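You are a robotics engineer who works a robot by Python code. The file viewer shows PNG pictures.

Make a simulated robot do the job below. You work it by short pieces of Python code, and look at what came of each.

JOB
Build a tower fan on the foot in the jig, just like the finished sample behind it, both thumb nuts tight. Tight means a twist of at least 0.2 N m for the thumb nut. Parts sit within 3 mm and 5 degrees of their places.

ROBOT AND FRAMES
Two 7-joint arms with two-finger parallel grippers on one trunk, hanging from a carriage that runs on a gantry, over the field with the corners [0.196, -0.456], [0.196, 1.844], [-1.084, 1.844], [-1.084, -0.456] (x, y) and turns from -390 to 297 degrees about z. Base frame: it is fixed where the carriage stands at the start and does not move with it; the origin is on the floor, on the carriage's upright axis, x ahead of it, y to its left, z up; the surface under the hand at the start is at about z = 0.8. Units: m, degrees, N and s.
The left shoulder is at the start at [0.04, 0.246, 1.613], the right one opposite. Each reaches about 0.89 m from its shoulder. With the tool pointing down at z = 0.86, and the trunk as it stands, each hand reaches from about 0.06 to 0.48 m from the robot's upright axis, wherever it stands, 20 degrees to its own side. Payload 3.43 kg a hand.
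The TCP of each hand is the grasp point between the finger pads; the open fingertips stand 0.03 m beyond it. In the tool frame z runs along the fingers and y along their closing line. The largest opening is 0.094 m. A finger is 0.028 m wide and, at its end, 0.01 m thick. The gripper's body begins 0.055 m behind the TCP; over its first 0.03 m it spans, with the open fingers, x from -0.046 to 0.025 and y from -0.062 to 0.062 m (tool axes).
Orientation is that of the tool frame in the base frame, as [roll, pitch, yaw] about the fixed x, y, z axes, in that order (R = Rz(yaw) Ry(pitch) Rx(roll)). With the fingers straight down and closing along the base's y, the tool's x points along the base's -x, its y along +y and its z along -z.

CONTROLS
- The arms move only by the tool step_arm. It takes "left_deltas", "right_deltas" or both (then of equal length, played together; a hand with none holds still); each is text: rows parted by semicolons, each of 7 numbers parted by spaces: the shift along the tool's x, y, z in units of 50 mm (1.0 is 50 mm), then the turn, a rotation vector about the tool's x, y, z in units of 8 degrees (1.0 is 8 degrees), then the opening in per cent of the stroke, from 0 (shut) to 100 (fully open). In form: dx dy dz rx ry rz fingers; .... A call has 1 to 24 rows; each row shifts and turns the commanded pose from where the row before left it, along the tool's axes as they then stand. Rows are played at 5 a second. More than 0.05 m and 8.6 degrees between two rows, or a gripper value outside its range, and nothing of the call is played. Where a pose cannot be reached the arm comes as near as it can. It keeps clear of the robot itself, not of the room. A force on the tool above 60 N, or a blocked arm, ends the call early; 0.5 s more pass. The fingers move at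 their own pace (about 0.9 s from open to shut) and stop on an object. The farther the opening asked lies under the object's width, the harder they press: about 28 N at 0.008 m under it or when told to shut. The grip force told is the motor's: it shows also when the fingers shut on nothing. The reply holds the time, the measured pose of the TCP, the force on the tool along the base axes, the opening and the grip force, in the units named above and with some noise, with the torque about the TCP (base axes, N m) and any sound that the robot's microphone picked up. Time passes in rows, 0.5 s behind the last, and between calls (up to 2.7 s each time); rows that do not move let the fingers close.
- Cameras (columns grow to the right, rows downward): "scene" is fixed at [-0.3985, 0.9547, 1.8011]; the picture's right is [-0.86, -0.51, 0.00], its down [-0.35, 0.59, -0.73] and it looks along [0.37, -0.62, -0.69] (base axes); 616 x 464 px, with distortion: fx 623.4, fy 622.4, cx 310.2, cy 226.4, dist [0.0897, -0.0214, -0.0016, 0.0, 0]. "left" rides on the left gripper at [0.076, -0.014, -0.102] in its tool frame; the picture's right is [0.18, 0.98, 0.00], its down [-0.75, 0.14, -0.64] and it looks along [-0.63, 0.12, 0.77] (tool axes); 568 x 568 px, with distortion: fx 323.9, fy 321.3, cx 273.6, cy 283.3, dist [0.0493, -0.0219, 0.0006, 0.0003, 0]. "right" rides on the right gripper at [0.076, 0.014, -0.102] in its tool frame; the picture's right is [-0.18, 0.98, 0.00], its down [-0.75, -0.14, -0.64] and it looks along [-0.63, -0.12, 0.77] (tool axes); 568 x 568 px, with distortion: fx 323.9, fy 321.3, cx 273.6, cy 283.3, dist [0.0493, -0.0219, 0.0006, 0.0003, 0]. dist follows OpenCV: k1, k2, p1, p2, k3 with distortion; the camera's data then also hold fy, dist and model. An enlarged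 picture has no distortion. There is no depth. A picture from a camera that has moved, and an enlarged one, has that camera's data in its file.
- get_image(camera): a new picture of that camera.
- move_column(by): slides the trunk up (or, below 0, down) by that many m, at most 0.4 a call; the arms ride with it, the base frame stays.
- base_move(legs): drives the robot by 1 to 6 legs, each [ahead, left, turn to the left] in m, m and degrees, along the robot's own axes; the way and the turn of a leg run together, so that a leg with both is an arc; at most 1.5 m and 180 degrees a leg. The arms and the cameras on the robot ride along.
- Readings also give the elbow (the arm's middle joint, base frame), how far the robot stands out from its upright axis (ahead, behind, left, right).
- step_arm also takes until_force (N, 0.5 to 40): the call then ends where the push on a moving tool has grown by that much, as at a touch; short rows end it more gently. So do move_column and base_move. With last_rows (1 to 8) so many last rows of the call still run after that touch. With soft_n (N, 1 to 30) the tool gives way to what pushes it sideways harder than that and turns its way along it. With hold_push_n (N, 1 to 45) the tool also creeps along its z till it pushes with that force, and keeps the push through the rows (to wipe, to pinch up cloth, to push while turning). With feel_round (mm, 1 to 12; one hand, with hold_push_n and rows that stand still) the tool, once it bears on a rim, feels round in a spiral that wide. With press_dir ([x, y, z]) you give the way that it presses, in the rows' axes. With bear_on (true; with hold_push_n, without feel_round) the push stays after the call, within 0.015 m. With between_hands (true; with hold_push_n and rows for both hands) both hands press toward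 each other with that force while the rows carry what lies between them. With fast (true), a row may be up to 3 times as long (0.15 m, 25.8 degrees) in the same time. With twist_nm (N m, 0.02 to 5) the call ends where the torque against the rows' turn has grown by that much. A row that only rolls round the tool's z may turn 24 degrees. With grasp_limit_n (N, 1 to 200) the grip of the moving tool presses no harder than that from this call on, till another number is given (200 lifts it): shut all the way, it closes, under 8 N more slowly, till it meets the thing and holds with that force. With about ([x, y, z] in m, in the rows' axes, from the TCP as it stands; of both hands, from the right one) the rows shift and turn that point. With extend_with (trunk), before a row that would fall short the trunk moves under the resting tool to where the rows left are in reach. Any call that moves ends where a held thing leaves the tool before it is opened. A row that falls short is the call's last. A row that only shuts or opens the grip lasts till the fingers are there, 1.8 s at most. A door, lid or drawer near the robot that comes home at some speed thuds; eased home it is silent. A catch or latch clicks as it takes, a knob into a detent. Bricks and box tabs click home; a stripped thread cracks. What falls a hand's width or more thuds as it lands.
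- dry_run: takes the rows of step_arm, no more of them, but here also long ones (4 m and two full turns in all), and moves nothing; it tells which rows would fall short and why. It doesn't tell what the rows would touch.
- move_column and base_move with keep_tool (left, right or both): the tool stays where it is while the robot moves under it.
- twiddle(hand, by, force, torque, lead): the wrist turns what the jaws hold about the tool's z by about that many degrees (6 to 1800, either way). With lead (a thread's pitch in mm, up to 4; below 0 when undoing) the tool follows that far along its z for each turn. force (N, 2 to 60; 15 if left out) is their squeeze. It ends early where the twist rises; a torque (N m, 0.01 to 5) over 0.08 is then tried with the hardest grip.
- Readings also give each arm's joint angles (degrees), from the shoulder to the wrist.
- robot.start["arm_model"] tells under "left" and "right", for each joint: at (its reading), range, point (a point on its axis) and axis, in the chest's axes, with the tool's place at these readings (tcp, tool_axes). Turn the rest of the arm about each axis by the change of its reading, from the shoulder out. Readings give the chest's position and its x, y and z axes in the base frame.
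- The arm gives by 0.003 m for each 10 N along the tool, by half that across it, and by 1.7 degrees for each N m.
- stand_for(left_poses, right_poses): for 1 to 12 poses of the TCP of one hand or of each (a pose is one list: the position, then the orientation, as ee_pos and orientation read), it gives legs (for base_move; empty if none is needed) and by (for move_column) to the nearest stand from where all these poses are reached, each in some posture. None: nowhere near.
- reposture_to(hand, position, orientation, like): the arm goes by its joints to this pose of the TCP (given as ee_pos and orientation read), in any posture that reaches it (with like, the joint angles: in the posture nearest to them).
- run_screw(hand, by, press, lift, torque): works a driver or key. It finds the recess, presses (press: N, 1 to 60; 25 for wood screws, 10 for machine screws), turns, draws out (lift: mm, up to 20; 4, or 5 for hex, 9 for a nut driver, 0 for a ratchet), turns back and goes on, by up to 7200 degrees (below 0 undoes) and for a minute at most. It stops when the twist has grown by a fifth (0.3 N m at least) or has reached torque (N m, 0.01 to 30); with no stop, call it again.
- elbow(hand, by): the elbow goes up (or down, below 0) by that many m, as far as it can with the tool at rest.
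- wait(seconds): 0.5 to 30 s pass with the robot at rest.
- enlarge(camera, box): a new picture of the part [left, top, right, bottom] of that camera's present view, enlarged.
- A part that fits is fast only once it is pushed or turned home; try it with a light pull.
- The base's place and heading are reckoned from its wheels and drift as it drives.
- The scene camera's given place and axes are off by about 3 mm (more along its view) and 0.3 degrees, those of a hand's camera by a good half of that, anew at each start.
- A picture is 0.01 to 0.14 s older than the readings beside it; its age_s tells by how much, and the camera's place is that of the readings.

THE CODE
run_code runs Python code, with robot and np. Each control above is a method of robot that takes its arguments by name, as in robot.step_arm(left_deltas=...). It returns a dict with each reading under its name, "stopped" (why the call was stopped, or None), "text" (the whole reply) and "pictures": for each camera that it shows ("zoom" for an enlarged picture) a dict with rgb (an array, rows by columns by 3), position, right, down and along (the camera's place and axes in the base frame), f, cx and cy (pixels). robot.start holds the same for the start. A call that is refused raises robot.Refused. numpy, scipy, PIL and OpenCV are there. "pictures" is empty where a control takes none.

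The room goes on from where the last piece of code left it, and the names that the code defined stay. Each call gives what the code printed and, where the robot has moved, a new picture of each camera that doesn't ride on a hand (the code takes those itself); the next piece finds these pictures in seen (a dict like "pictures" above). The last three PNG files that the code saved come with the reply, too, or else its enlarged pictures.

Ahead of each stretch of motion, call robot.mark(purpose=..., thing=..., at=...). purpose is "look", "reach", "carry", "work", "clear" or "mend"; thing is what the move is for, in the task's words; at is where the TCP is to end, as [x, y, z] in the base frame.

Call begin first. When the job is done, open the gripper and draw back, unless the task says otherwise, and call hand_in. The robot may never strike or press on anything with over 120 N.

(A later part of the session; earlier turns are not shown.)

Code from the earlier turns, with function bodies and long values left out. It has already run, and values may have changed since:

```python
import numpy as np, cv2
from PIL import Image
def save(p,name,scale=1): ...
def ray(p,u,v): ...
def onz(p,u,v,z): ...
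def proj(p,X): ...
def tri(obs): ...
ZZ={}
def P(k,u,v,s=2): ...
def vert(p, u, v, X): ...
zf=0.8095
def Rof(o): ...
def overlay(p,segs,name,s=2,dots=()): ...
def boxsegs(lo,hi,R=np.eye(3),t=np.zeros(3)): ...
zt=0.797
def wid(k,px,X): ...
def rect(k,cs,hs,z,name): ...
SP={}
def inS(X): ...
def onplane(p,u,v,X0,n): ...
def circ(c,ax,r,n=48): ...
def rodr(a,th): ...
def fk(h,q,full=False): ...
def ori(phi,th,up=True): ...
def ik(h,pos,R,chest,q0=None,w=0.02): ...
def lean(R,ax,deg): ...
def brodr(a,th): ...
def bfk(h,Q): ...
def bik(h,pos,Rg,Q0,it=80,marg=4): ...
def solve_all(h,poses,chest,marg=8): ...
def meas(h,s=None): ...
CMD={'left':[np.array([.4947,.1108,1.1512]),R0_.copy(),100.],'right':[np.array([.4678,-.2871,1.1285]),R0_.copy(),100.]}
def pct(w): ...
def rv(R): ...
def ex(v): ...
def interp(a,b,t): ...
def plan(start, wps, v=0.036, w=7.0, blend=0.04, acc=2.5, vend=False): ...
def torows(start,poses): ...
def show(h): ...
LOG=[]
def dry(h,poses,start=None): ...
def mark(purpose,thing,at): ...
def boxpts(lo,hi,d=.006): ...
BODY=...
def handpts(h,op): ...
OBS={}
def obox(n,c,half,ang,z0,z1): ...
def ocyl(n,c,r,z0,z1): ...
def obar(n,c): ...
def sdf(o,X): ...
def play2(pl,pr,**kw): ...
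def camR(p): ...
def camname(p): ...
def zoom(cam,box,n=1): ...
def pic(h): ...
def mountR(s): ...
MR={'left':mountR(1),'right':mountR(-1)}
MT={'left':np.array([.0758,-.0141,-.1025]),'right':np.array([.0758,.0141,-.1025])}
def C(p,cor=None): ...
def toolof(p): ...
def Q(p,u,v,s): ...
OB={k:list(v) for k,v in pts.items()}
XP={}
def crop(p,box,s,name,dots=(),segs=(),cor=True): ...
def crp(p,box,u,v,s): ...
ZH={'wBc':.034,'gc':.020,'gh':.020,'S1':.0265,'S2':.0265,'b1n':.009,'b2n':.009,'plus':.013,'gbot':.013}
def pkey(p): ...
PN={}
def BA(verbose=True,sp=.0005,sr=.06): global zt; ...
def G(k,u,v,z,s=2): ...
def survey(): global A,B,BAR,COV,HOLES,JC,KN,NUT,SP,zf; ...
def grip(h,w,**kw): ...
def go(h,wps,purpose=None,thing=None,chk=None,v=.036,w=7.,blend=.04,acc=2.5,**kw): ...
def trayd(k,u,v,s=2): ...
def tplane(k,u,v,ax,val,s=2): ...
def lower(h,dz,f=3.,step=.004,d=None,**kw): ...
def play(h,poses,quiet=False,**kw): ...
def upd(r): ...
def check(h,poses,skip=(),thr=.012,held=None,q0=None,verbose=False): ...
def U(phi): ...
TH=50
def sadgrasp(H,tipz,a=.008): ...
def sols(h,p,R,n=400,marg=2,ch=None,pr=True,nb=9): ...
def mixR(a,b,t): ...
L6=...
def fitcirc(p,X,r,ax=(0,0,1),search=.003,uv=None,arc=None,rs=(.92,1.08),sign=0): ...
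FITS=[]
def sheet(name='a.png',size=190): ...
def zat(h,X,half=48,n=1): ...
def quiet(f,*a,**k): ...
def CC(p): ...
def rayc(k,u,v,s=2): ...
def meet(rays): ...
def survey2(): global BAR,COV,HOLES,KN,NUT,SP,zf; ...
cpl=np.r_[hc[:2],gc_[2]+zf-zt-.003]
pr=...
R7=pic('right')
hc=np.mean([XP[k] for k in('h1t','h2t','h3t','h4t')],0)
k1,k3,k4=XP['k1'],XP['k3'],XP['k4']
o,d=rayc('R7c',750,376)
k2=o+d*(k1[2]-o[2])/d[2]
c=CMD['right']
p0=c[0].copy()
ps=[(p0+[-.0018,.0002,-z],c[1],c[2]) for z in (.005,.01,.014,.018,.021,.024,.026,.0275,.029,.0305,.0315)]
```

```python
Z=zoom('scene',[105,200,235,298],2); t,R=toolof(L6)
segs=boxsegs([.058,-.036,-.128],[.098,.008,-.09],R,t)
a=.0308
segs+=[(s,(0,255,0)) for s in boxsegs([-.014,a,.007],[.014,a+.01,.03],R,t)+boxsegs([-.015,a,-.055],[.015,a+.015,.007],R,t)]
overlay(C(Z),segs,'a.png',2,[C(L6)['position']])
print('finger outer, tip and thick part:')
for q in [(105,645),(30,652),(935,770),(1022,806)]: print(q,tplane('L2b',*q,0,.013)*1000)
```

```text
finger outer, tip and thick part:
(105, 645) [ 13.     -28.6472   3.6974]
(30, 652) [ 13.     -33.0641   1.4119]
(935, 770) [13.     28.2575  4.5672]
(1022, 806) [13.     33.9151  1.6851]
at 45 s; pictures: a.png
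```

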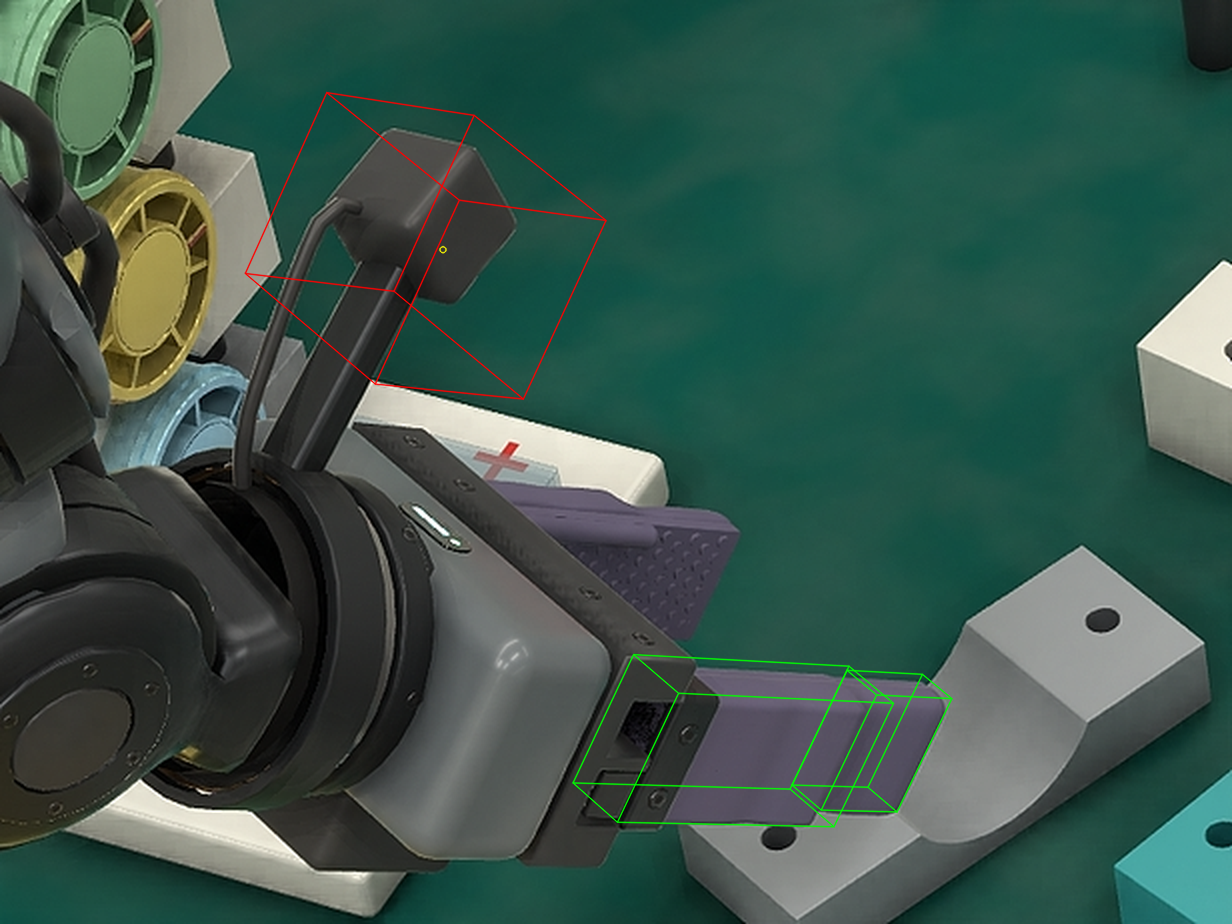

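```python
def handpts(h,op):
    a=op/100*.047; d=dict(BODY)
    d['cam']=boxpts([-.015,-.015,-.028],[.015,.015,.003])@MR[h].T+MT[h]
    d['tip']=np.r_[boxpts([-.014,a,.003],[.014,a+.0105,.03],.003),boxpts([-.014,-a-.0105,.003],[.014,-a,.03],.003)]
    d['fing']=np.r_[boxpts([-.015,a,-.055],[.015,a+.016,.003],.004),boxpts([-.015,-a-.016,-.055],[.015,-a,.003],.004)]
    return d
BODY['back']=boxpts([-.048,-.018,-.115],[-.025,.018,-.075])
survey2(); obox('batIn',hc,[.0265,.039],0,zf,zf+.022)
dB=XP['bluehub']+[.034,0,0]-BAR['blue']; print(BAR,dB)
TB=38; RB=ori(0,TB,False); OFFB=np.array([-.020,0,.0222])
bp=BAR['blue']+dB+OFFB
c=CMD['right']; mark('clear','battery cover',c[0]+[0,0,.04]); grip('right',.062)
pr=plan(CMD['right'],[(c[0]+[-.004,0,.05],None,None,.025),([.09,-.04,.925],ori(-115,0),None,.06),(bp+[-.03,0,.065],RB,pct(.066))],w=8)
q=check('right',pr,thr=.02); txt=dry('right',pr); print(txt)
q=check('right',plan(pr[-1],[(bp+[0,0,.03],None,None),(bp,None,None)]),q0=q,thr=.02)
if 'every row' in txt:
    mark('reach','blue fan barrel',bp); play('right',pr)
    R9=pic('right'); save(R9,'a.png',2)
```

```text
{'blue': array([ 0.2888, -0.2141,  0.8286]), 'green': array([ 0.2895, -0.1288,  0.8286]), 'yellow': array([ 0.2902, -0.0432,  0.8286])} [-0.0005  0.0021  0.0023]
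right t 46.2 pos [0.1011 0.1236 0.8519] err mm [ 2.6  0.5 -0.1] deg [ 0.1  0.2 -0.3] F [-0.6, 0.2, -0.2] M [0.02, 0.0, 0.03] open 0.0621 grip 0.0 q [-12.4, 5.4, -68.8, 78.5, 25.1, -66.9, -44.5] chest z 1.5356
check right 18 rows; ik err 0.0 margin 19 j 1 dq 11 q end [-45.  13.  -3. 105.   1. -22.  12.] ; near: tip-batIn 2@0, tip-foot 16@0
every row is in reach
check right 5 rows; ik err 0.0 margin 22 j 1 dq 6 q end [-34.  11.  -5.  88.   1. -16.  12.] ; near: tip-blue 4@3, fing-blue 7@4, fing-green 10@4, tip-green 13@3
right t 50.4 pos [ 0.2395 -0.2136  0.9193] err mm [ 1.1 -1.5  1.2] deg [-0.   0.1  0. ] F [-0.2, -0.3, -0.2] M [0.0, 0.02, 0.01] open 0.0663 grip 0.1 q [-44.7, 14.3, -3.9, 104.9, 2.1, -21.9, 13.8] chest z 1.5358
at 50 s; pictures: scene, a.png
```

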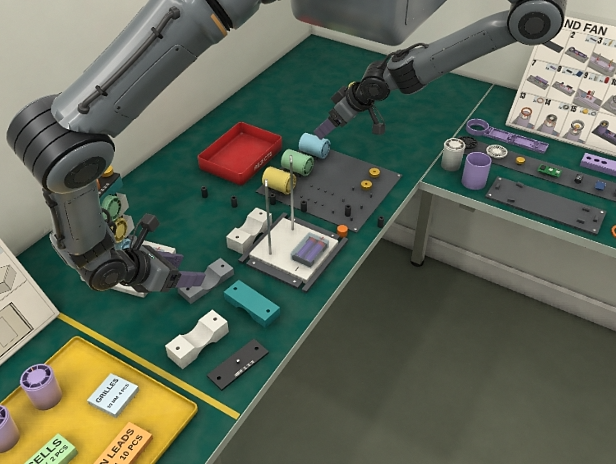

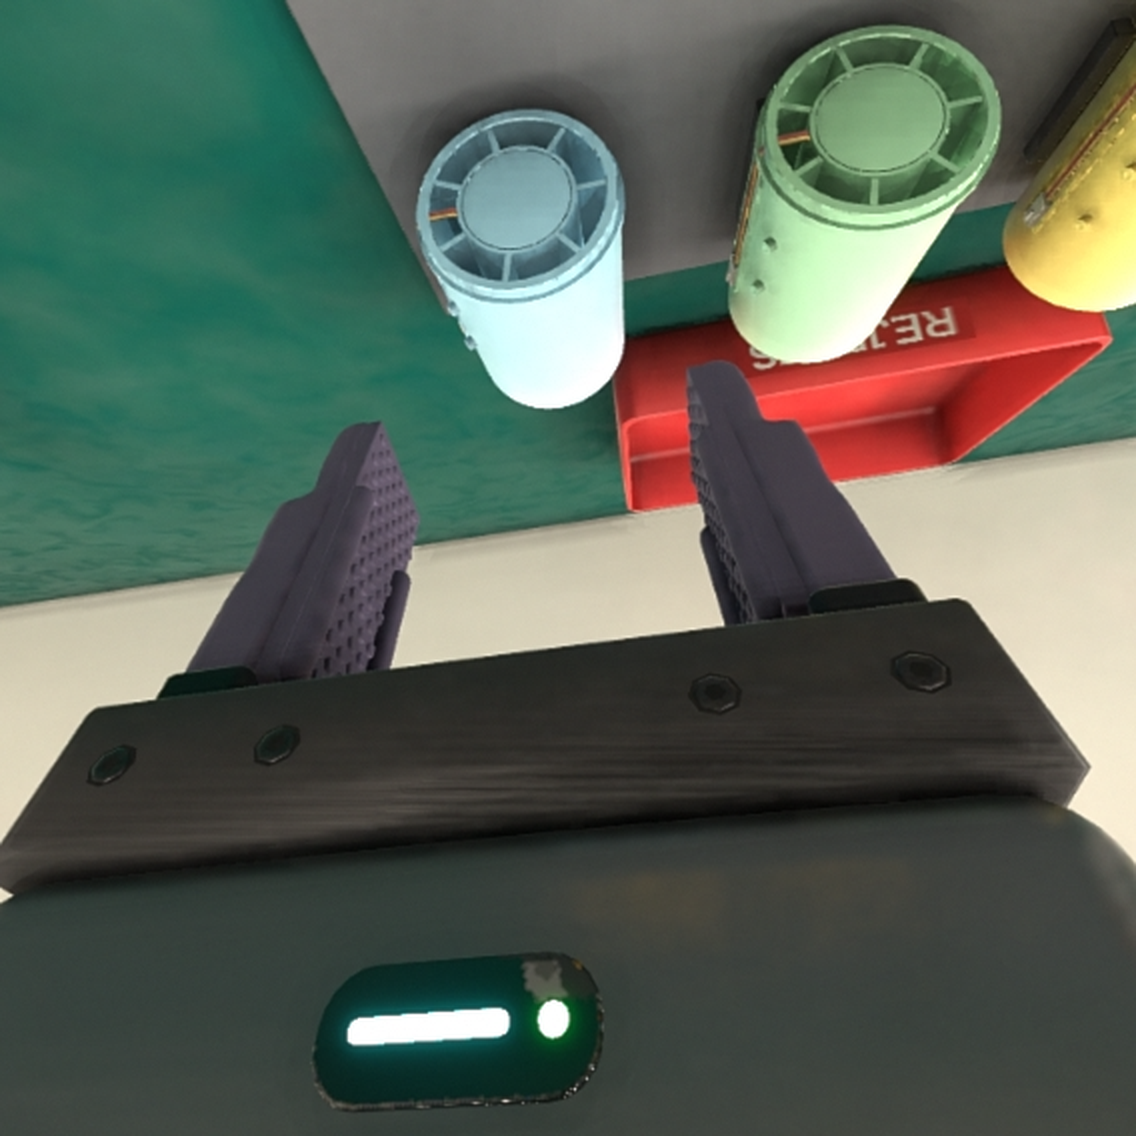

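```python
H=np.array([XP['gh'],XP['gh2']]); gp,gphi=sadgrasp(H,zt+.003); print(H,gp,gphi,PN[pkey(L6)][:3]*1000, toolof(L6)[0]-CMD['left'][0])
off=toolof(L6)[0]+PN[pkey(L6)][:3]-CMD['left'][0]; print(off*1000)
go('left',[(gp-off*[1,1,0],ori(gphi,TH),pct(.058))],'reach','grey saddle',v=.02,acc=2,quiet=True)
grip('left',.034); del OBS['grey']
L7=pic('left'); save(L7,'a.png',1.6)
def inhand(h,Hw,r=.0039,search=.003):
    p=pic(h); out=[fitcirc(zat(h,X),X,r,search=search) for X in Hw]; return p,[o[0] for o in out],[round(o[1]*2000,2) for o in out]
p,ob,rr=inhand('left',H); sheet('b.png'); print(rr)
t,R=toolof(p); Hn=np.array([onz(C(q),u,v,zt+.02) for q,u,v in ob]); print(Hn,np.linalg.norm(Hn[0]-Hn[1]),(Hn-t)@R*1000)
```

```text
[[0.2394 0.2555 0.8194]
 [0.2609 0.3451 0.8198]] [0.2627 0.3529 0.8331] -103.48863849778446 [-0.3784  0.7078  0.164 ] [ 0.0002 -0.0005 -0.0003]
[-0.1739  0.2185 -0.1373]
left t 52.8 pos [0.263  0.3547 0.8319] err mm [ 0.1  2.1 -1.2] deg [-0.12  0.36 -0.09] F [0.1, 0.4, 1.2] M [0.0, 0.01, 0.03] open 0.0434 grip 27.1 q [37.6, 38.4, -119.7, 51.0, -4.8, 47.7, -164.1] chest z 1.5357
[np.float64(7.67), np.float64(7.91)]
[[0.24   0.2559 0.8201]
 [0.2609 0.3447 0.8201]] 0.09122374402225775 [[53.9528 -0.5284 84.0864]
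 [-4.3215  0.0668 13.9044]]
at 53 s; pictures: scene, a.png, b.png
```

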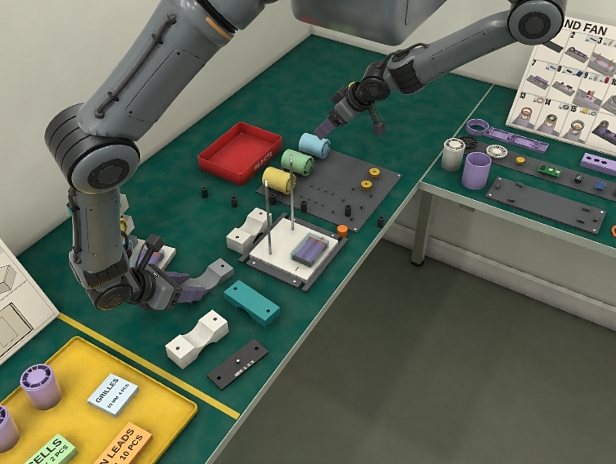

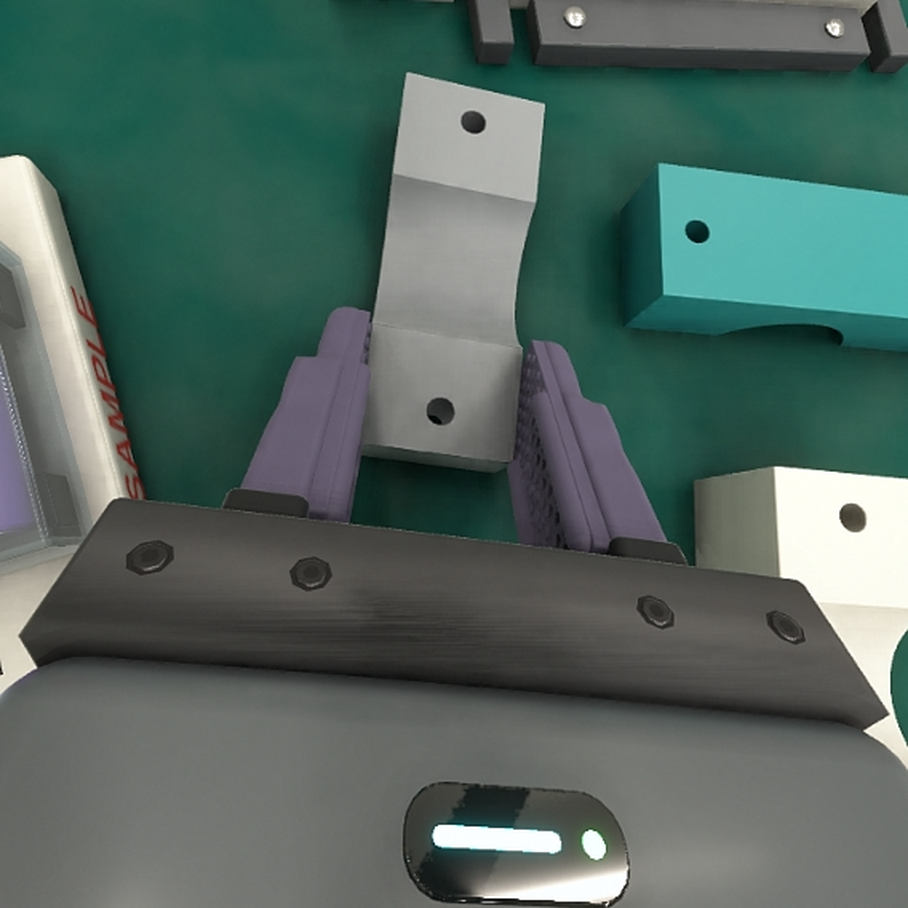

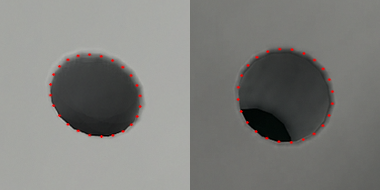

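```python
def pair(ob,cc=C,L=.092):
    (o,d1),(o2,d2)=[ray(cc(q),u,v) for q,u,v in ob]; a=d1/-d1[2]; b=d2/-d2[2]; h=L/np.linalg.norm(a-b); return np.array([o+a*h,o+b*h])
Hn=pair(ob); HT=(Hn-t)@R; UPT=R.T@np.array([0,0,1.]); print(Hn,HT*1000,UPT)
ZTOP=1.0245
RODS=np.array([XP['rodRb'],XP['rodLb']]); print(RODS)
def sadpose(HT,UPT,ztop,RODS=None):
    # tool pose that puts the holes' top ends on the rod axes at height ztop, part level
    RODS=globals()['RODS'] if RODS is None else RODS
    ey=HT[1]-HT[0]; ey-=UPT*(ey@UPT); ey/=np.linalg.norm(ey); Mt=np.stack([np.cross(ey,UPT),ey,UPT],1)
    wy=(RODS[1]-RODS[0])*[1,1,0]; wy/=np.linalg.norm(wy); Mw=np.stack([np.cross(wy,[0,0,1]),wy,[0,0,1]],1); R=Mw@Mt.T
    c=RODS.mean(0); c[2]=ztop; return c-R@HT.mean(0),R
def heldbox(HT,UPT,hgt):
    ey=HT[1]-HT[0]; ey/=np.linalg.norm(ey); return boxpts([-.022,-.058,-hgt],[.022,.058,0])@np.stack([np.cross(ey,UPT),ey,UPT],1).T+HT.mean(0)
tp,tR=sadpose(HT,UPT,ZTOP+.02+.008); print(tp,np.degrees(rv(tR@ori(-90,TH).T)))
c=CMD['left']; sight=tp+[.055,.035,.012]
pl=plan(c,[(c[0]+[0,0,.06],None,None,.04),(sight+[.01,.07,-.01],tR,None,.05),(sight,tR,None)])
q=check('left',pl,held=heldbox(HT,UPT,.02),thr=.03); txt=dry('left',pl); print(txt)
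if 'every row' in txt:
    mark('carry','grey saddle',sadpose(HT,UPT,zf+.02)[0]); play('left',pl)
    L8=pic('left'); save(L8,'a.png',2)
```

```text
[[0.2396 0.2549 0.8189]
 [0.2607 0.3445 0.8189]] [[53.757  -0.396  85.6732]
 [-5.0132  0.2043 14.894 ]] [ 0.7694  0.0063 -0.6388]
[[0.1747 0.0769 0.8149]
 [0.1747 0.1687 0.8141]]
[0.1751 0.1771 1.0659] [-0.2973  0.363  -0.3738]
check left 12 rows; ik err 0.0 margin 7 j 7 dq 10 q end [  57.   66. -117.  123.  -11.    2. -149.] ; near: held-table 5@0, tip-table 10@0, rail-samplefoot 24@0, fing-table 26@0
every row is in reach
left t 55.6 pos [0.2295 0.2136 1.0773] err mm [-0.6  1.5 -0.6] deg [-0.1   0.28 -0.09] F [-0.9, -0.3, -0.5] M [0.03, 0.0, 0.0] open 0.0434 grip 27.0 q [57.0, 66.3, -118.1, 122.9, -10.8, 2.6, -149.1] chest z 1.5354
at 56 s; pictures: scene, a.png
```

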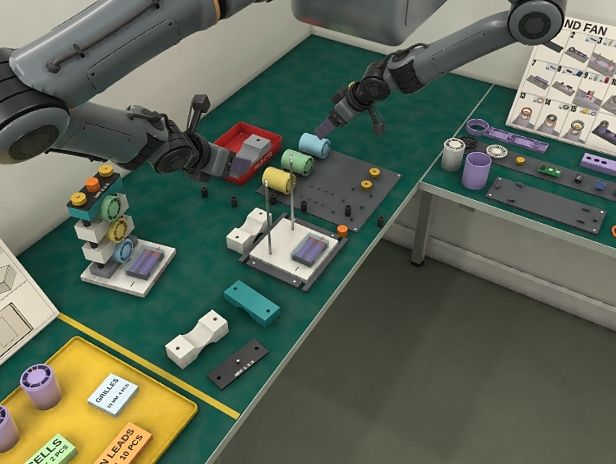

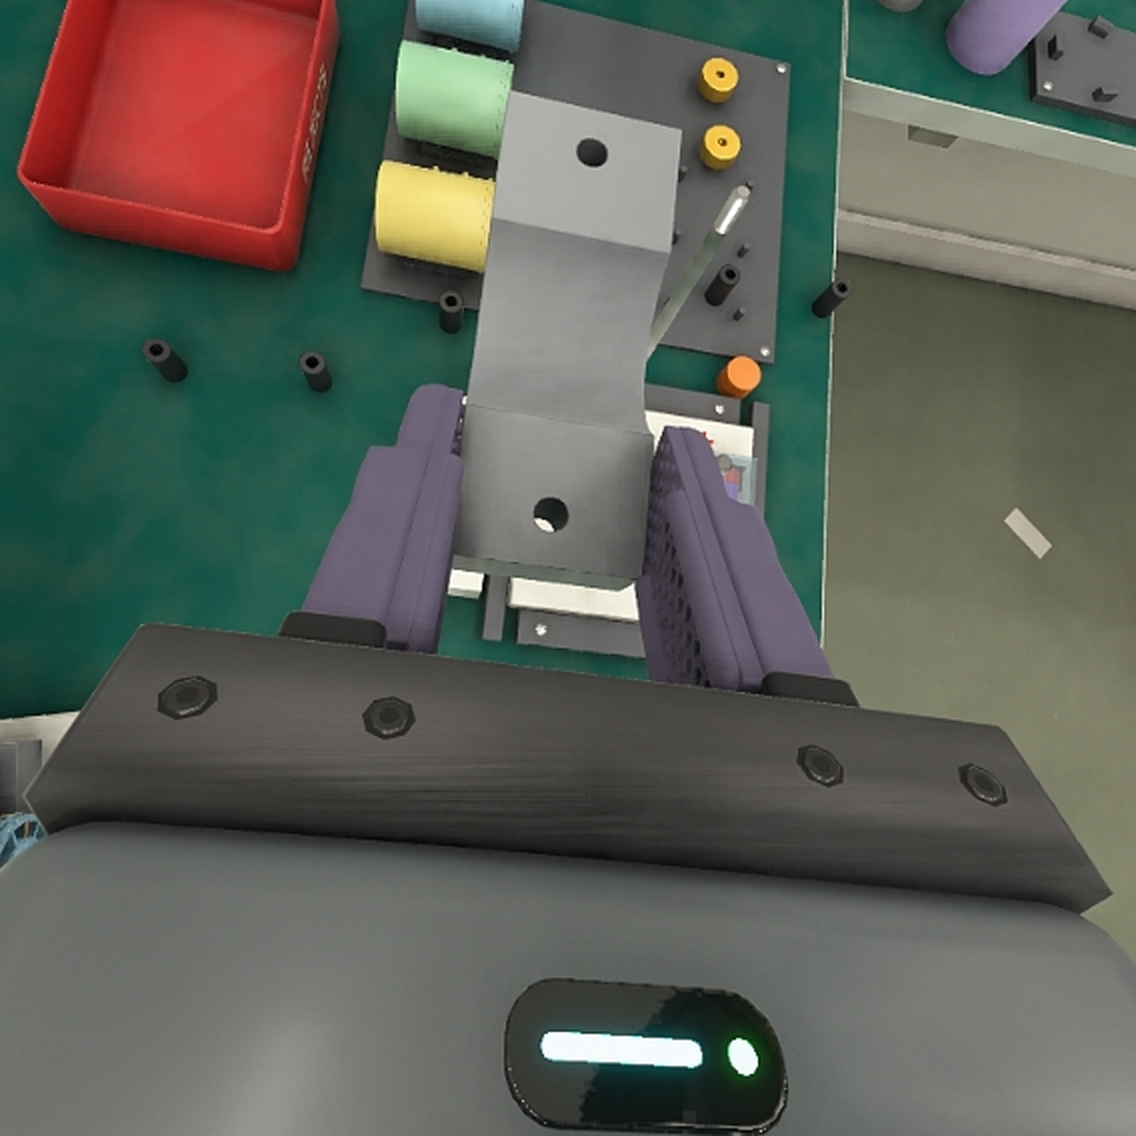

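```python
ZZ['L8a']=zoom('left',[322,55,418,151],3); ZZ['L8b']=zoom('left',[316,185,412,281],3)
im=np.hstack([ZZ['L8a']['rgb'],ZZ['L8b']['rgb']]); Image.fromarray(im).save('a.png')
ZZ['s11']=zoom('scene',[212,122,314,199],3); save(ZZ['s11'],'b.png',2)
```

```text
at 56 s; pictures: a.png, b.png
```

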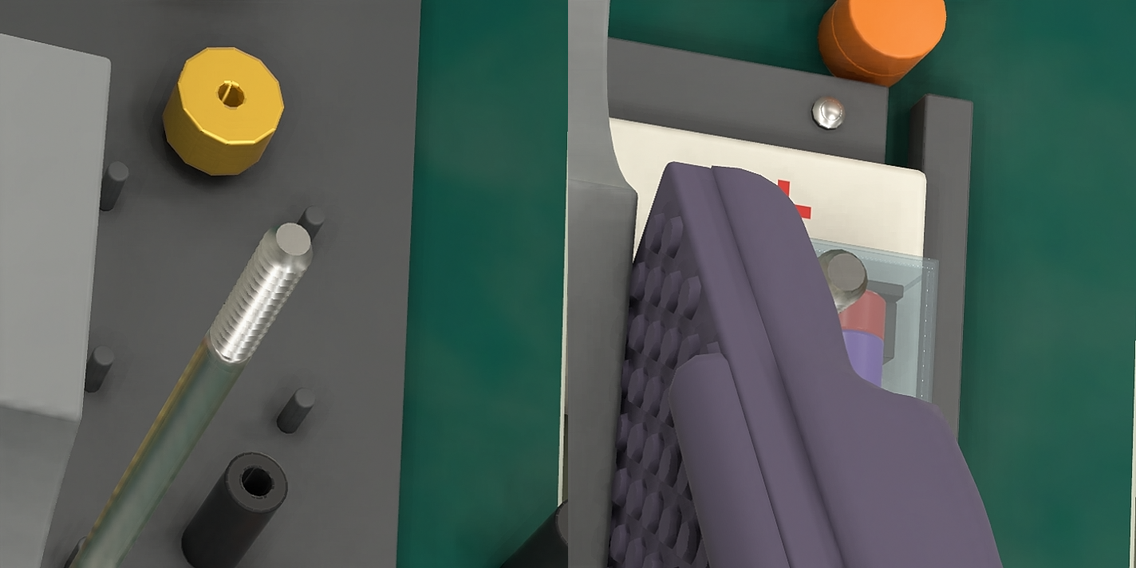

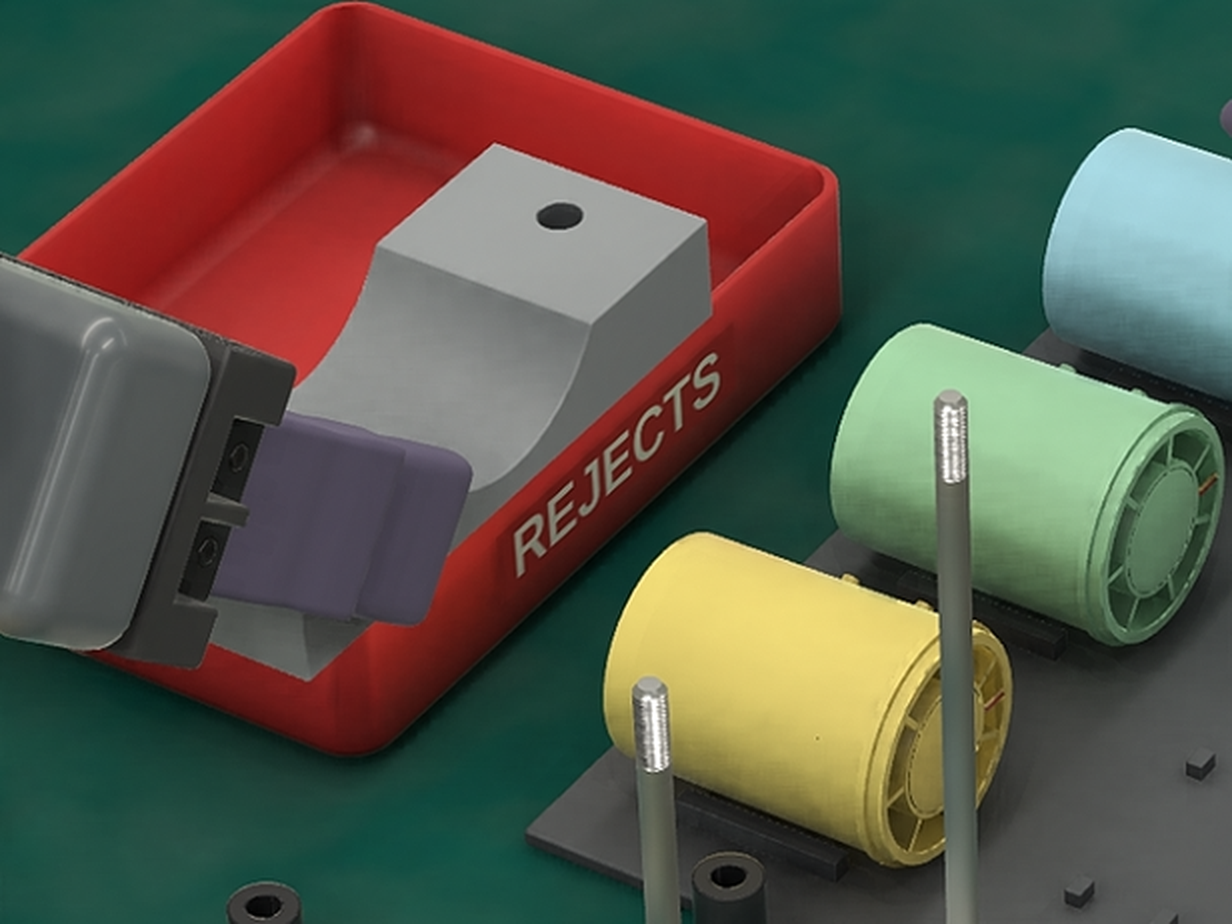

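```python
t,R=toolof(L8); Hw=HT@R.T+t
p,ob,rr=inhand('left',Hw,search=.002); print(rr,(pair(ob)-t)@R*1000)
OB['tipR']=[fitcirc(ZZ['s11'],np.r_[RODS[0][:2],ZTOP],.0019,uv=P('s11',950,396)[1:],search=.0002)[0],fitcirc(ZZ['L8a'],np.r_[RODS[0][:2],ZTOP],.0019,uv=(293,239),search=.0002)[0]]
OB['tipL']=[fitcirc(ZZ['s11'],np.r_[RODS[1][:2],ZTOP],.0019,uv=P('s11',650,684)[1:],search=.0002)[0],fitcirc(ZZ['L8b'],np.r_[RODS[1][:2],ZTOP],.0019,uv=(278,270),search=.0002)[0]]
OB['hf8']=[fitcirc(ZZ['s11'],Hw[0],.0039,search=.002)[0],ob[0]]
for k,z in (('S1','white'),('S2','white'),('S3','white'),('S5','knob'),('S6','knob')):
    a=fitcirc(ZZ[z],SP[k],.0036,search=.001)[0]; b=fitcirc(zat('left',SP[k]),SP[k],.0036,search=.002)[0]; OB[k]=[a]+OB.get(k,[0])[1:]+[b]
ZH.update(S3=.0265,S6=.0265)
OB['nut1'].append(fitcirc(ZZ['L8a'],XP['nut1'],.0033,search=.002)[0]); X=NUT['nut2']; OB['nut2']=[fitcirc(ZZ['mat'],X,.0033,search=.001)[0],fitcirc(zat('left',X),X,.0033,search=.002)[0]]
OB['scr1'].append(P(L8,541,630)); OB['scr3'].append(P(L8,765,351)); OB['scr4']=[P('jig',1077,280),P('L8b',260,113,1)]
sheet(); BA(False); print(PN[pkey(L8)]*1000)
for k in ('tipR','tipL','rodRb','rodLb','hf8','S1','S2','S3','S5','S6','nut1','nut2'): print(k,XP[k])
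print('tips by left alone',pair([OB['tipR'][1],OB['tipL'][1]],CC)); print('holes by left alone',pair(ob,CC))
```

```text
[np.float64(7.67), np.float64(7.93)] [[53.79   -0.4371 85.432 ]
 [-4.6959  0.1358 14.4173]]
scene [ 0.26 -0.67  6.44] [ 0.269  0.016 -0.146] +- [1.5 1.3 1.6]
left [-2.03 -0.88 -0.56] [-0.051  0.15   0.149] +- [0.3 0.4 0.6]
right [1.07 1.02 0.81] [-0.011  0.064 -0.019] +- [0.3 0.5 0.6]
finger [13.549  29.5207  0.8231] table 0.7999 +- 0.0006 odo [-0.0225 -0.2086] cost 78.1
[-0.2726 -0.0356 -0.4122 -0.3095  0.2516 -1.2057]
tipR [0.174  0.0771 1.0259]
tipL [0.174  0.1692 1.0258]
rodRb [0.1748 0.0768 0.8148]
rodLb [0.1748 0.1686 0.8139]
hf8 [0.2292 0.1113 1.0637]
S1 [0.4312 0.0744 0.8258]
S2 [0.348  0.0657 0.8257]
S3 [0.2738 0.0102 0.8261]
S5 [ 0.096  -0.0447  0.8289]
S6 [ 0.0136 -0.0529  0.8258]
nut1 [ 0.1038 -0.1542  0.8184]
nut2 [ 0.109  -0.2095  0.8183]
tips by left alone [[0.174  0.0772 1.026 ]
 [0.174  0.1692 1.026 ]]
holes by left alone [[0.2293 0.1116 1.064 ]
 [0.2295 0.2036 1.064 ]]
at 56 s; pictures: a.png
```

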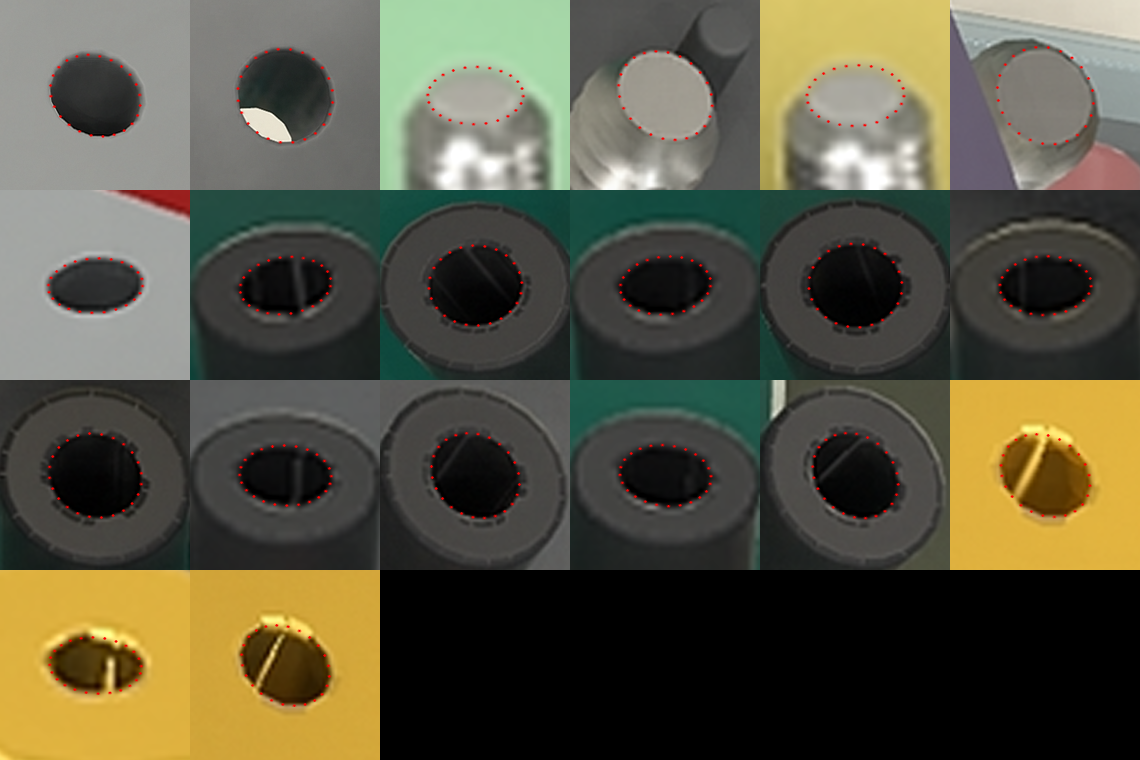

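```python
TIPS=np.array([XP['tipR'],XP['tipL']]); ZTOP=1.026
Hh=pair(ob,CC); d=(TIPS-Hh).mean(0); d[2]=ZTOP+.02+.005-Hh[0,2]; print(d*1000)
c=CMD['left']; go('left',[(c[0]+d,None,None)],v=.02,acc=2)
L9=pic('left'); t,R=toolof(L9); HT=(pair(ob)-toolof(L8)[0])@toolof(L8)[1]
Hw=HT@R.T+t; print('by camera pose',(Hw-TIPS)*1000)
ZZ['s12']=zoom('scene',[232,132,334,209],2); save(ZZ['s12'],'a.png',2); save(L9,'b.png',1.6)
o,_=fitcirc(ZZ['s12'],Hw[0],.0039,search=.003); oo,dd=ray(C(o[0]),o[1],o[2]); X=oo+dd*(Hw[0,2]-oo[2])/dd[2]; print('scene at that height',(X-TIPS[0])*1000)
o2,_=fitcirc(zat('left',Hw[0]),Hw[0],.0039,search=.002); X,res=tri([(C(o[0]),o[1],o[2]),(C(o2[0]),o2[1],o2[2])]); print('both',(X-TIPS[0])*1000,res); FITS.clear()
```

```text
[-55.4039 -34.433  -13.023 ]
left t 57.2 pos [0.174  0.1775 1.0653] err mm [-0.7 -0.1  0.5] deg [-0.1   0.21 -0.02] F [0.0, 0.8, 0.0] M [0.05, -0.01, 0.01] open 0.0434 grip 26.9 q [49.2, 62.4, -119.9, 125.8, -4.0, -6.0, -153.9] chest z 1.5354
by camera pose [[ 0.1027 -0.1708 26.7386]
 [ 0.479  -0.2807 26.8236]]
scene at that height [-1.078   1.3905 26.7386]
both [ 0.0442 -0.756  25.4785] [np.float64(0.0004441407095712389), np.float64(0.00044414070957134194)]
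at 57 s; pictures: scene, a.png, b.png
```

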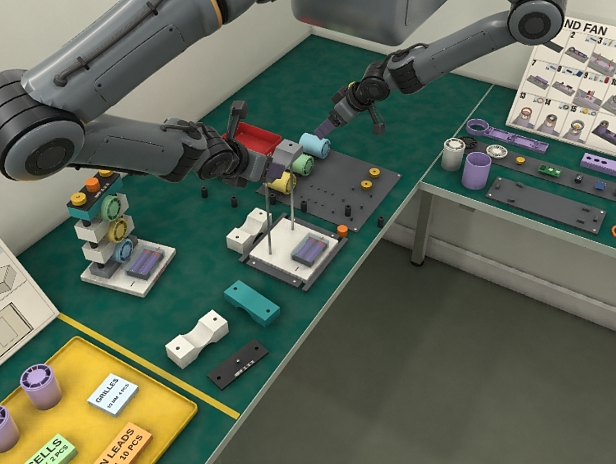

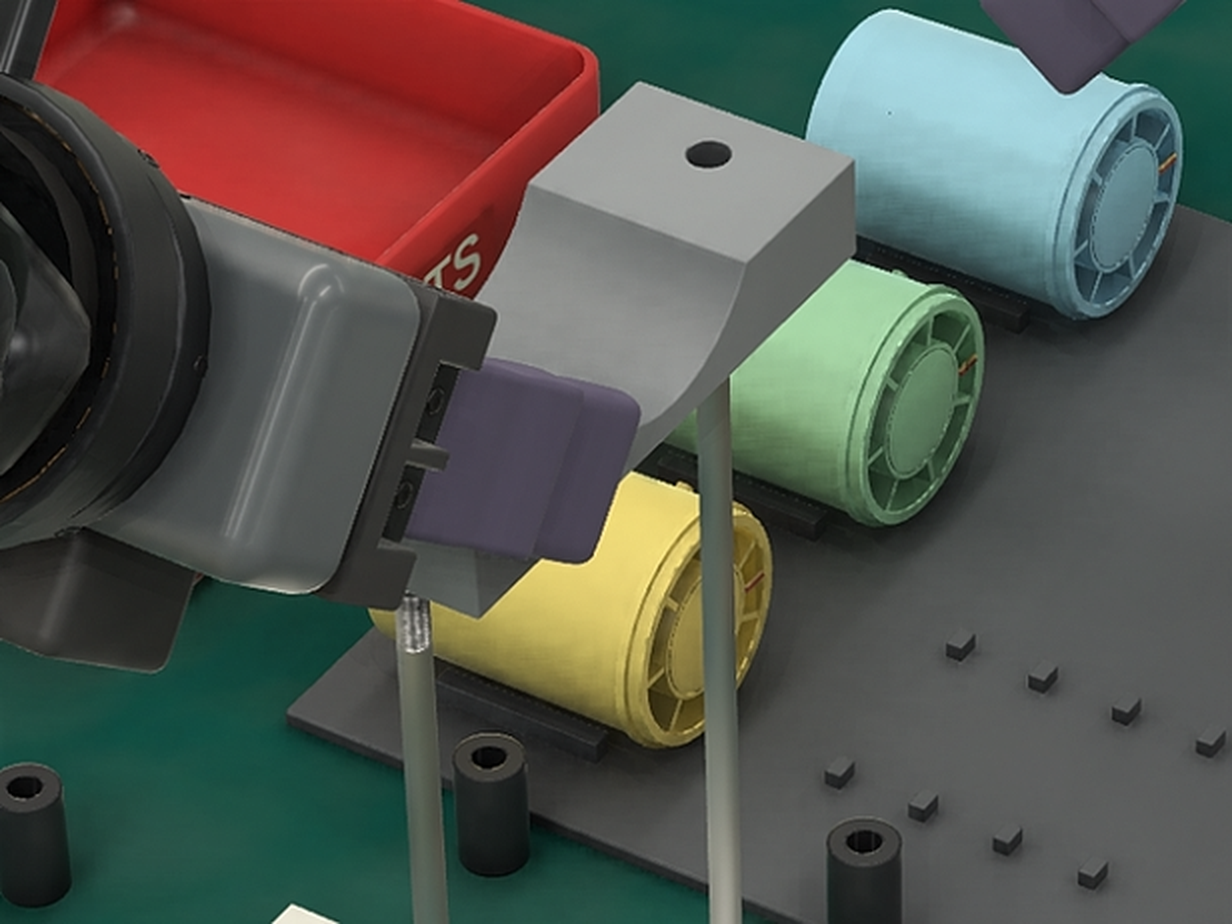

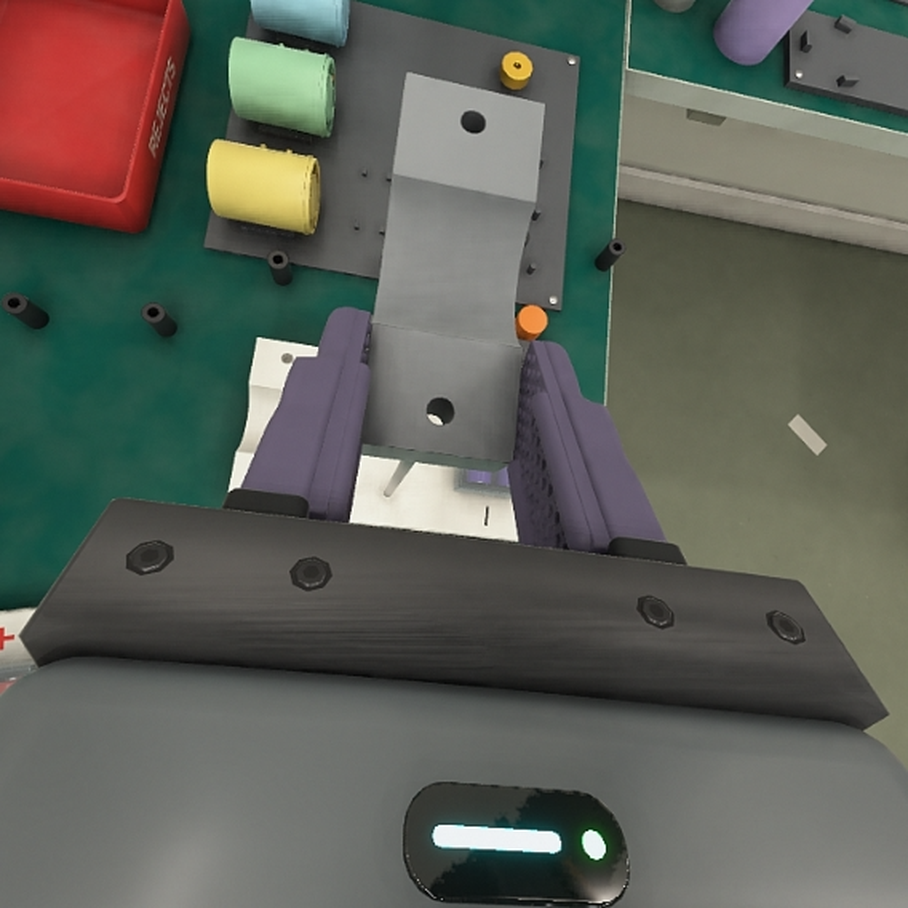

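```python
c=CMD['left']; p0=c[0].copy()
ps=[(p0+[0,.0003,-z],c[1],c[2]) for z in (.003,.006,.009,.013,.018,.023,.028,.033)]
r=play('left',ps,until_force=4)
print((p0-CMD['left'][0])*1000)
ZZ['L10']=zoom('left',[170,20,450,340],1); save(ZZ['L10'],'a.png',1.5)
```

```text
>> stopped in row 8 (left hand): the force on the tool changed by as much as was asked; the commanded pose now lies on the row's line, as far along as the tool got
left t 59.2 pos [0.1761 0.1786 1.0441] err mm [1.4 0.7 0. ] deg [-0.1   0.21 -0.02] F [-0.3, 0.4, 1.3] M [0.03, 0.03, 0.02] open 0.0434 grip 27.1 q [47.2, 60.3, -119.6, 121.7, -2.5, -4.3, -154.7] chest z 1.5354
[ 0.   -0.3  20.75]
at 59 s; pictures: scene, a.png
```

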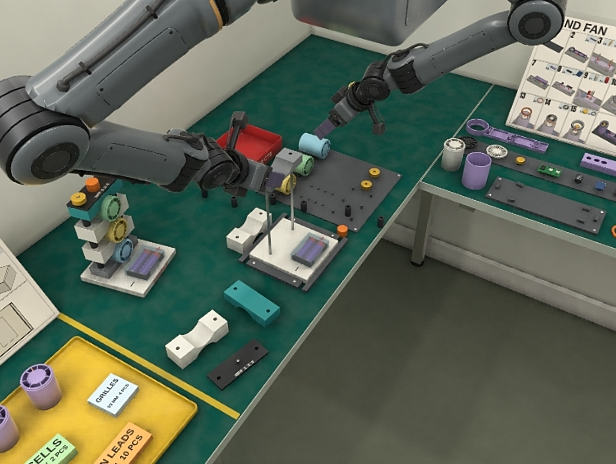

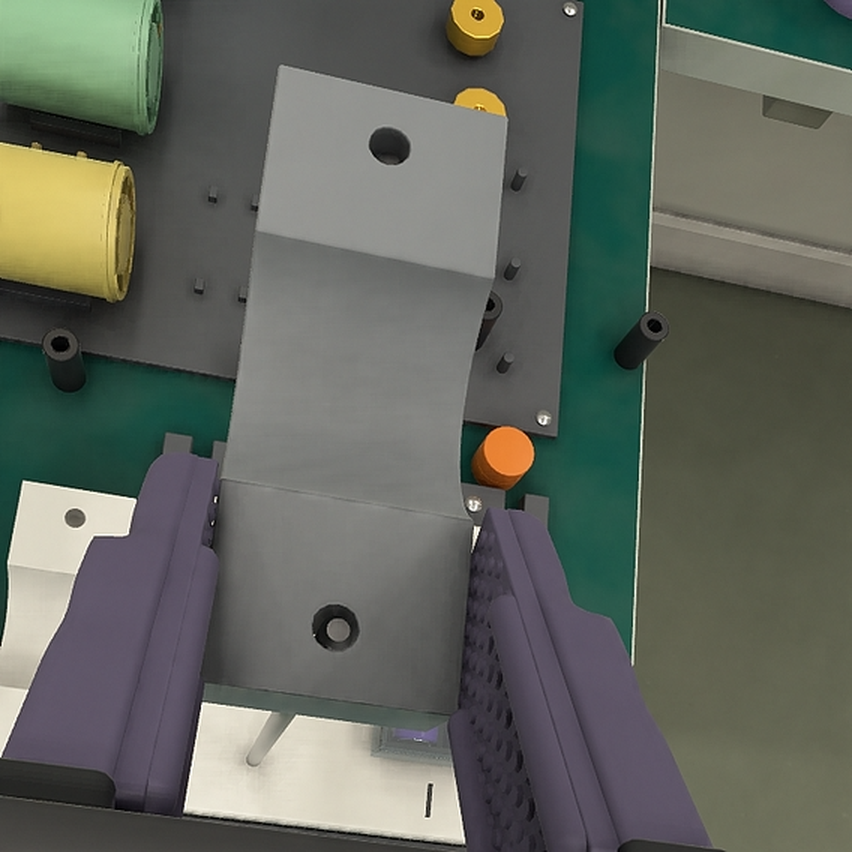

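```python
L10=pic('left'); t,R=toolof(L10); Hw=HT@R.T+t; print('by camera pose',(Hw-TIPS)*1000)
p,ob2,rr=inhand('left',Hw,search=.003); print(rr)
for a,b in zip(ob,ob2): print(trayd(a[0],a[1],a[2],1)[1],trayd(b[0],b[1],b[2],1)[1])
print((pair(ob2)-t)@R*1000, HT*1000)
z1=ob2[1][0]; o,_=fitcirc(z1,np.r_[Hw[1,:2],ZTOP],.0019,search=.002); print('tip',(onz(C(z1),o[1],o[2],ZTOP)-Hw[1])*1000)
sheet('b.png',300)
ZZ['s13']=zoom('scene',[236,140,338,217],2); save(ZZ['s13'],'a.png',2)
print(LOG[-1])
```

```text
by camera pose [[0.5195 0.9991 5.4128]
 [0.7203 0.89   5.4318]]
[np.float64(7.64), np.float64(7.91)]
[-0.12    0.0838  0.9892] [-0.12    0.0839  0.9892]
[-0.5676  0.1146  0.8153] [-0.5673  0.1144  0.8155]
[[53.6462 -0.343  85.4698]
 [-4.8122  0.1138 14.4317]] [[53.679  -0.3707 85.3773]
 [-4.8064  0.128  14.3617]]
tip [-1.1534 -1.1504 -5.27  ]
time_s: 59.2
left_ee_pos: [0.1761, 0.1786, 1.0441]
left_orientation: [179.1, -50.4, -89.7]
left_ft_force: [-0.3, 0.4, 1.3]
left_moment: [0.03, 0.03, 0.02]
left_opening: 0.0434
left_grasp_force: 27.1
left_joint angles: [47.2, 60.3, -119.6, 121.7, -2.5, -4.3, -154.7]
left_elbow: [0.1705, 0.6071, 1.3968]
right_ee_pos: [0.2394, -0.2134, 0.9194]
right_orientation: [-180.0, 37.9, -180.0]
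right_ft_force: [0.7, -0.6, -0.3]
right_moment: [-0.02, -0.04, 0.01]
right_opening: 0.0663
right_grasp_force: 0.0
right_joint angles: [-44.8, 14.3, -3.9, 105.0, 2.2, -22.0, 13.8]
right_elbow: [-0.1719, -0.2483, 1.2821]
left joints allow a turn about the tool's z of: [20.0, -330.0]
trunk travel left (down, up): [-0.689, 0.092]
robot x, y, heading: [-0.0004, 0.0766, -0.3]
stands out: [0.273, 0.246, 0.605, 0.39]
chest position: [0.001, 0.0798, 1.5354]
chest axes: [[1.0, 0.0001, 0.0], [-0.0001, 1.0, 0.0], [0.0, 0.0, 1.0]]
stopped in row 8 (left hand): the force on the tool changed by as much as was asked; the commanded pose now lies on the row's line, as far along as the tool got
at 59 s; pictures: b.png, a.png
```

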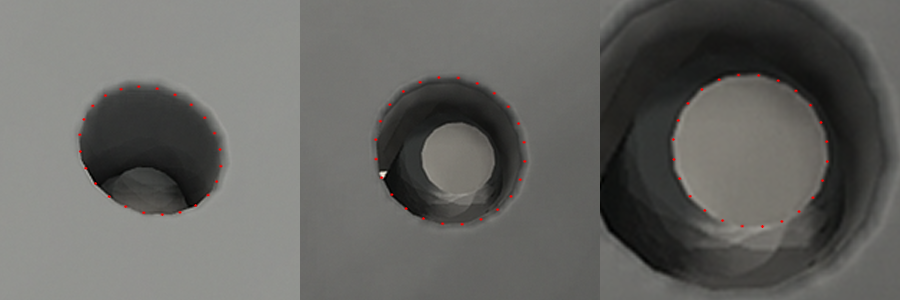

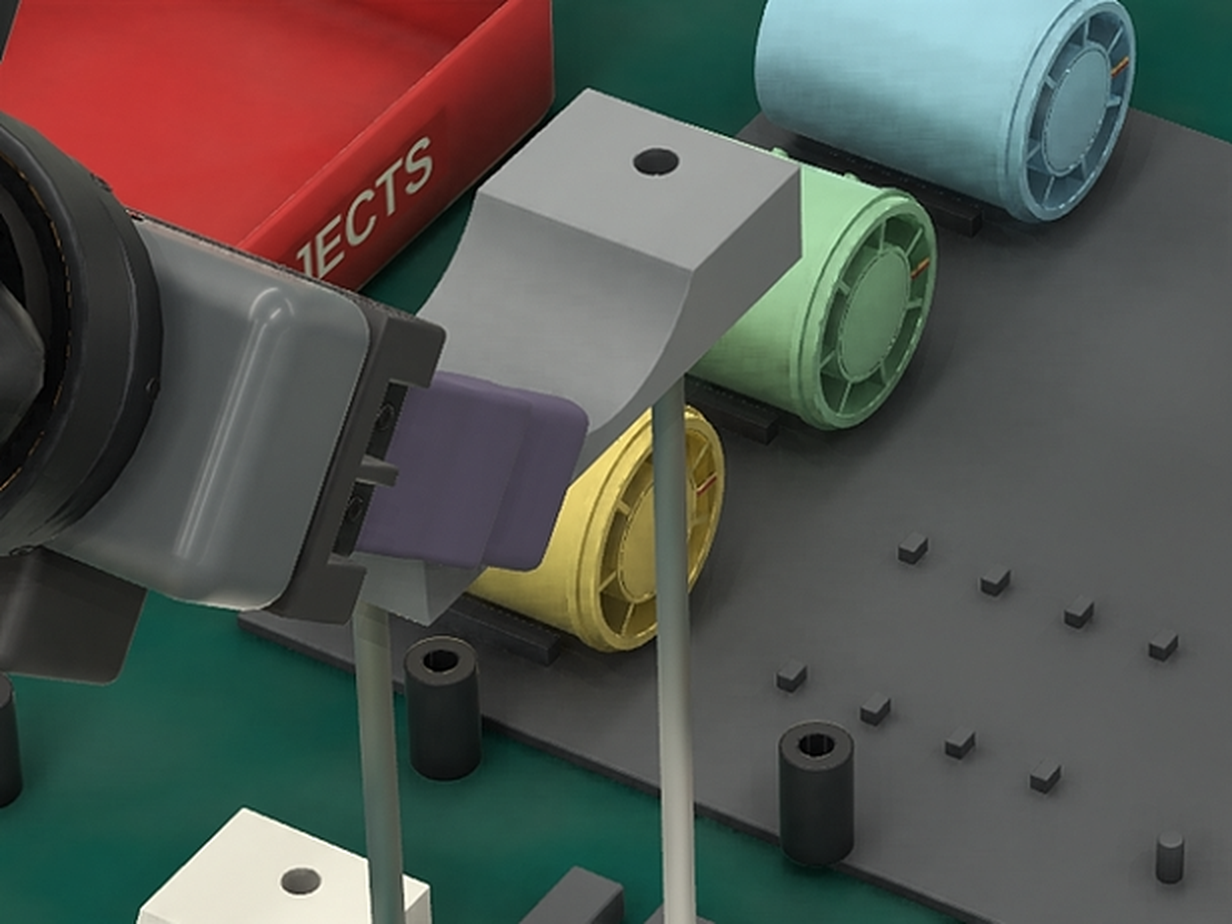

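```python
c=CMD['left']; p0=c[0].copy(); dd=np.array([-.0009,-.0009,0])
ps=[(p0+dd+[0,0,-z],c[1],c[2]) for z in (.001,.005,.01,.02,.03,.04,.05,.06,.07,.08,.09)]
r=play('left',ps,until_force=4)
print((p0-CMD['left'][0])*1000)
L11=pic('left'); t,R=toolof(L11); Hw=HT@R.T+t; print('by camera pose',(Hw-TIPS)*1000)
p,ob2,rr=inhand('left',Hw,search=.002); sheet('b.png',400)
save(L11,'a.png',1.6)
```

```text
>> stopped in row 3 (left hand): the force on the tool changed by as much as was asked; the commanded pose now lies on the row's line, as far along as the tool got
left t 60.2 pos [0.176  0.1784 1.0439] err mm [ 1.3  0.5 -0.2] deg [-0.1   0.21 -0.02] F [0.2, 0.4, -0.6] M [-0.02, 0.02, 0.01] open 0.0434 grip 27.5 q [47.1, 60.3, -119.5, 121.7, -2.6, -4.3, -154.7] chest z 1.5354
[0. 0. 0.]
by camera pose [[0.4028 0.8377 5.1778]
 [0.5931 0.7286 5.224 ]]
at 60 s; pictures: scene, b.png, a.png
```

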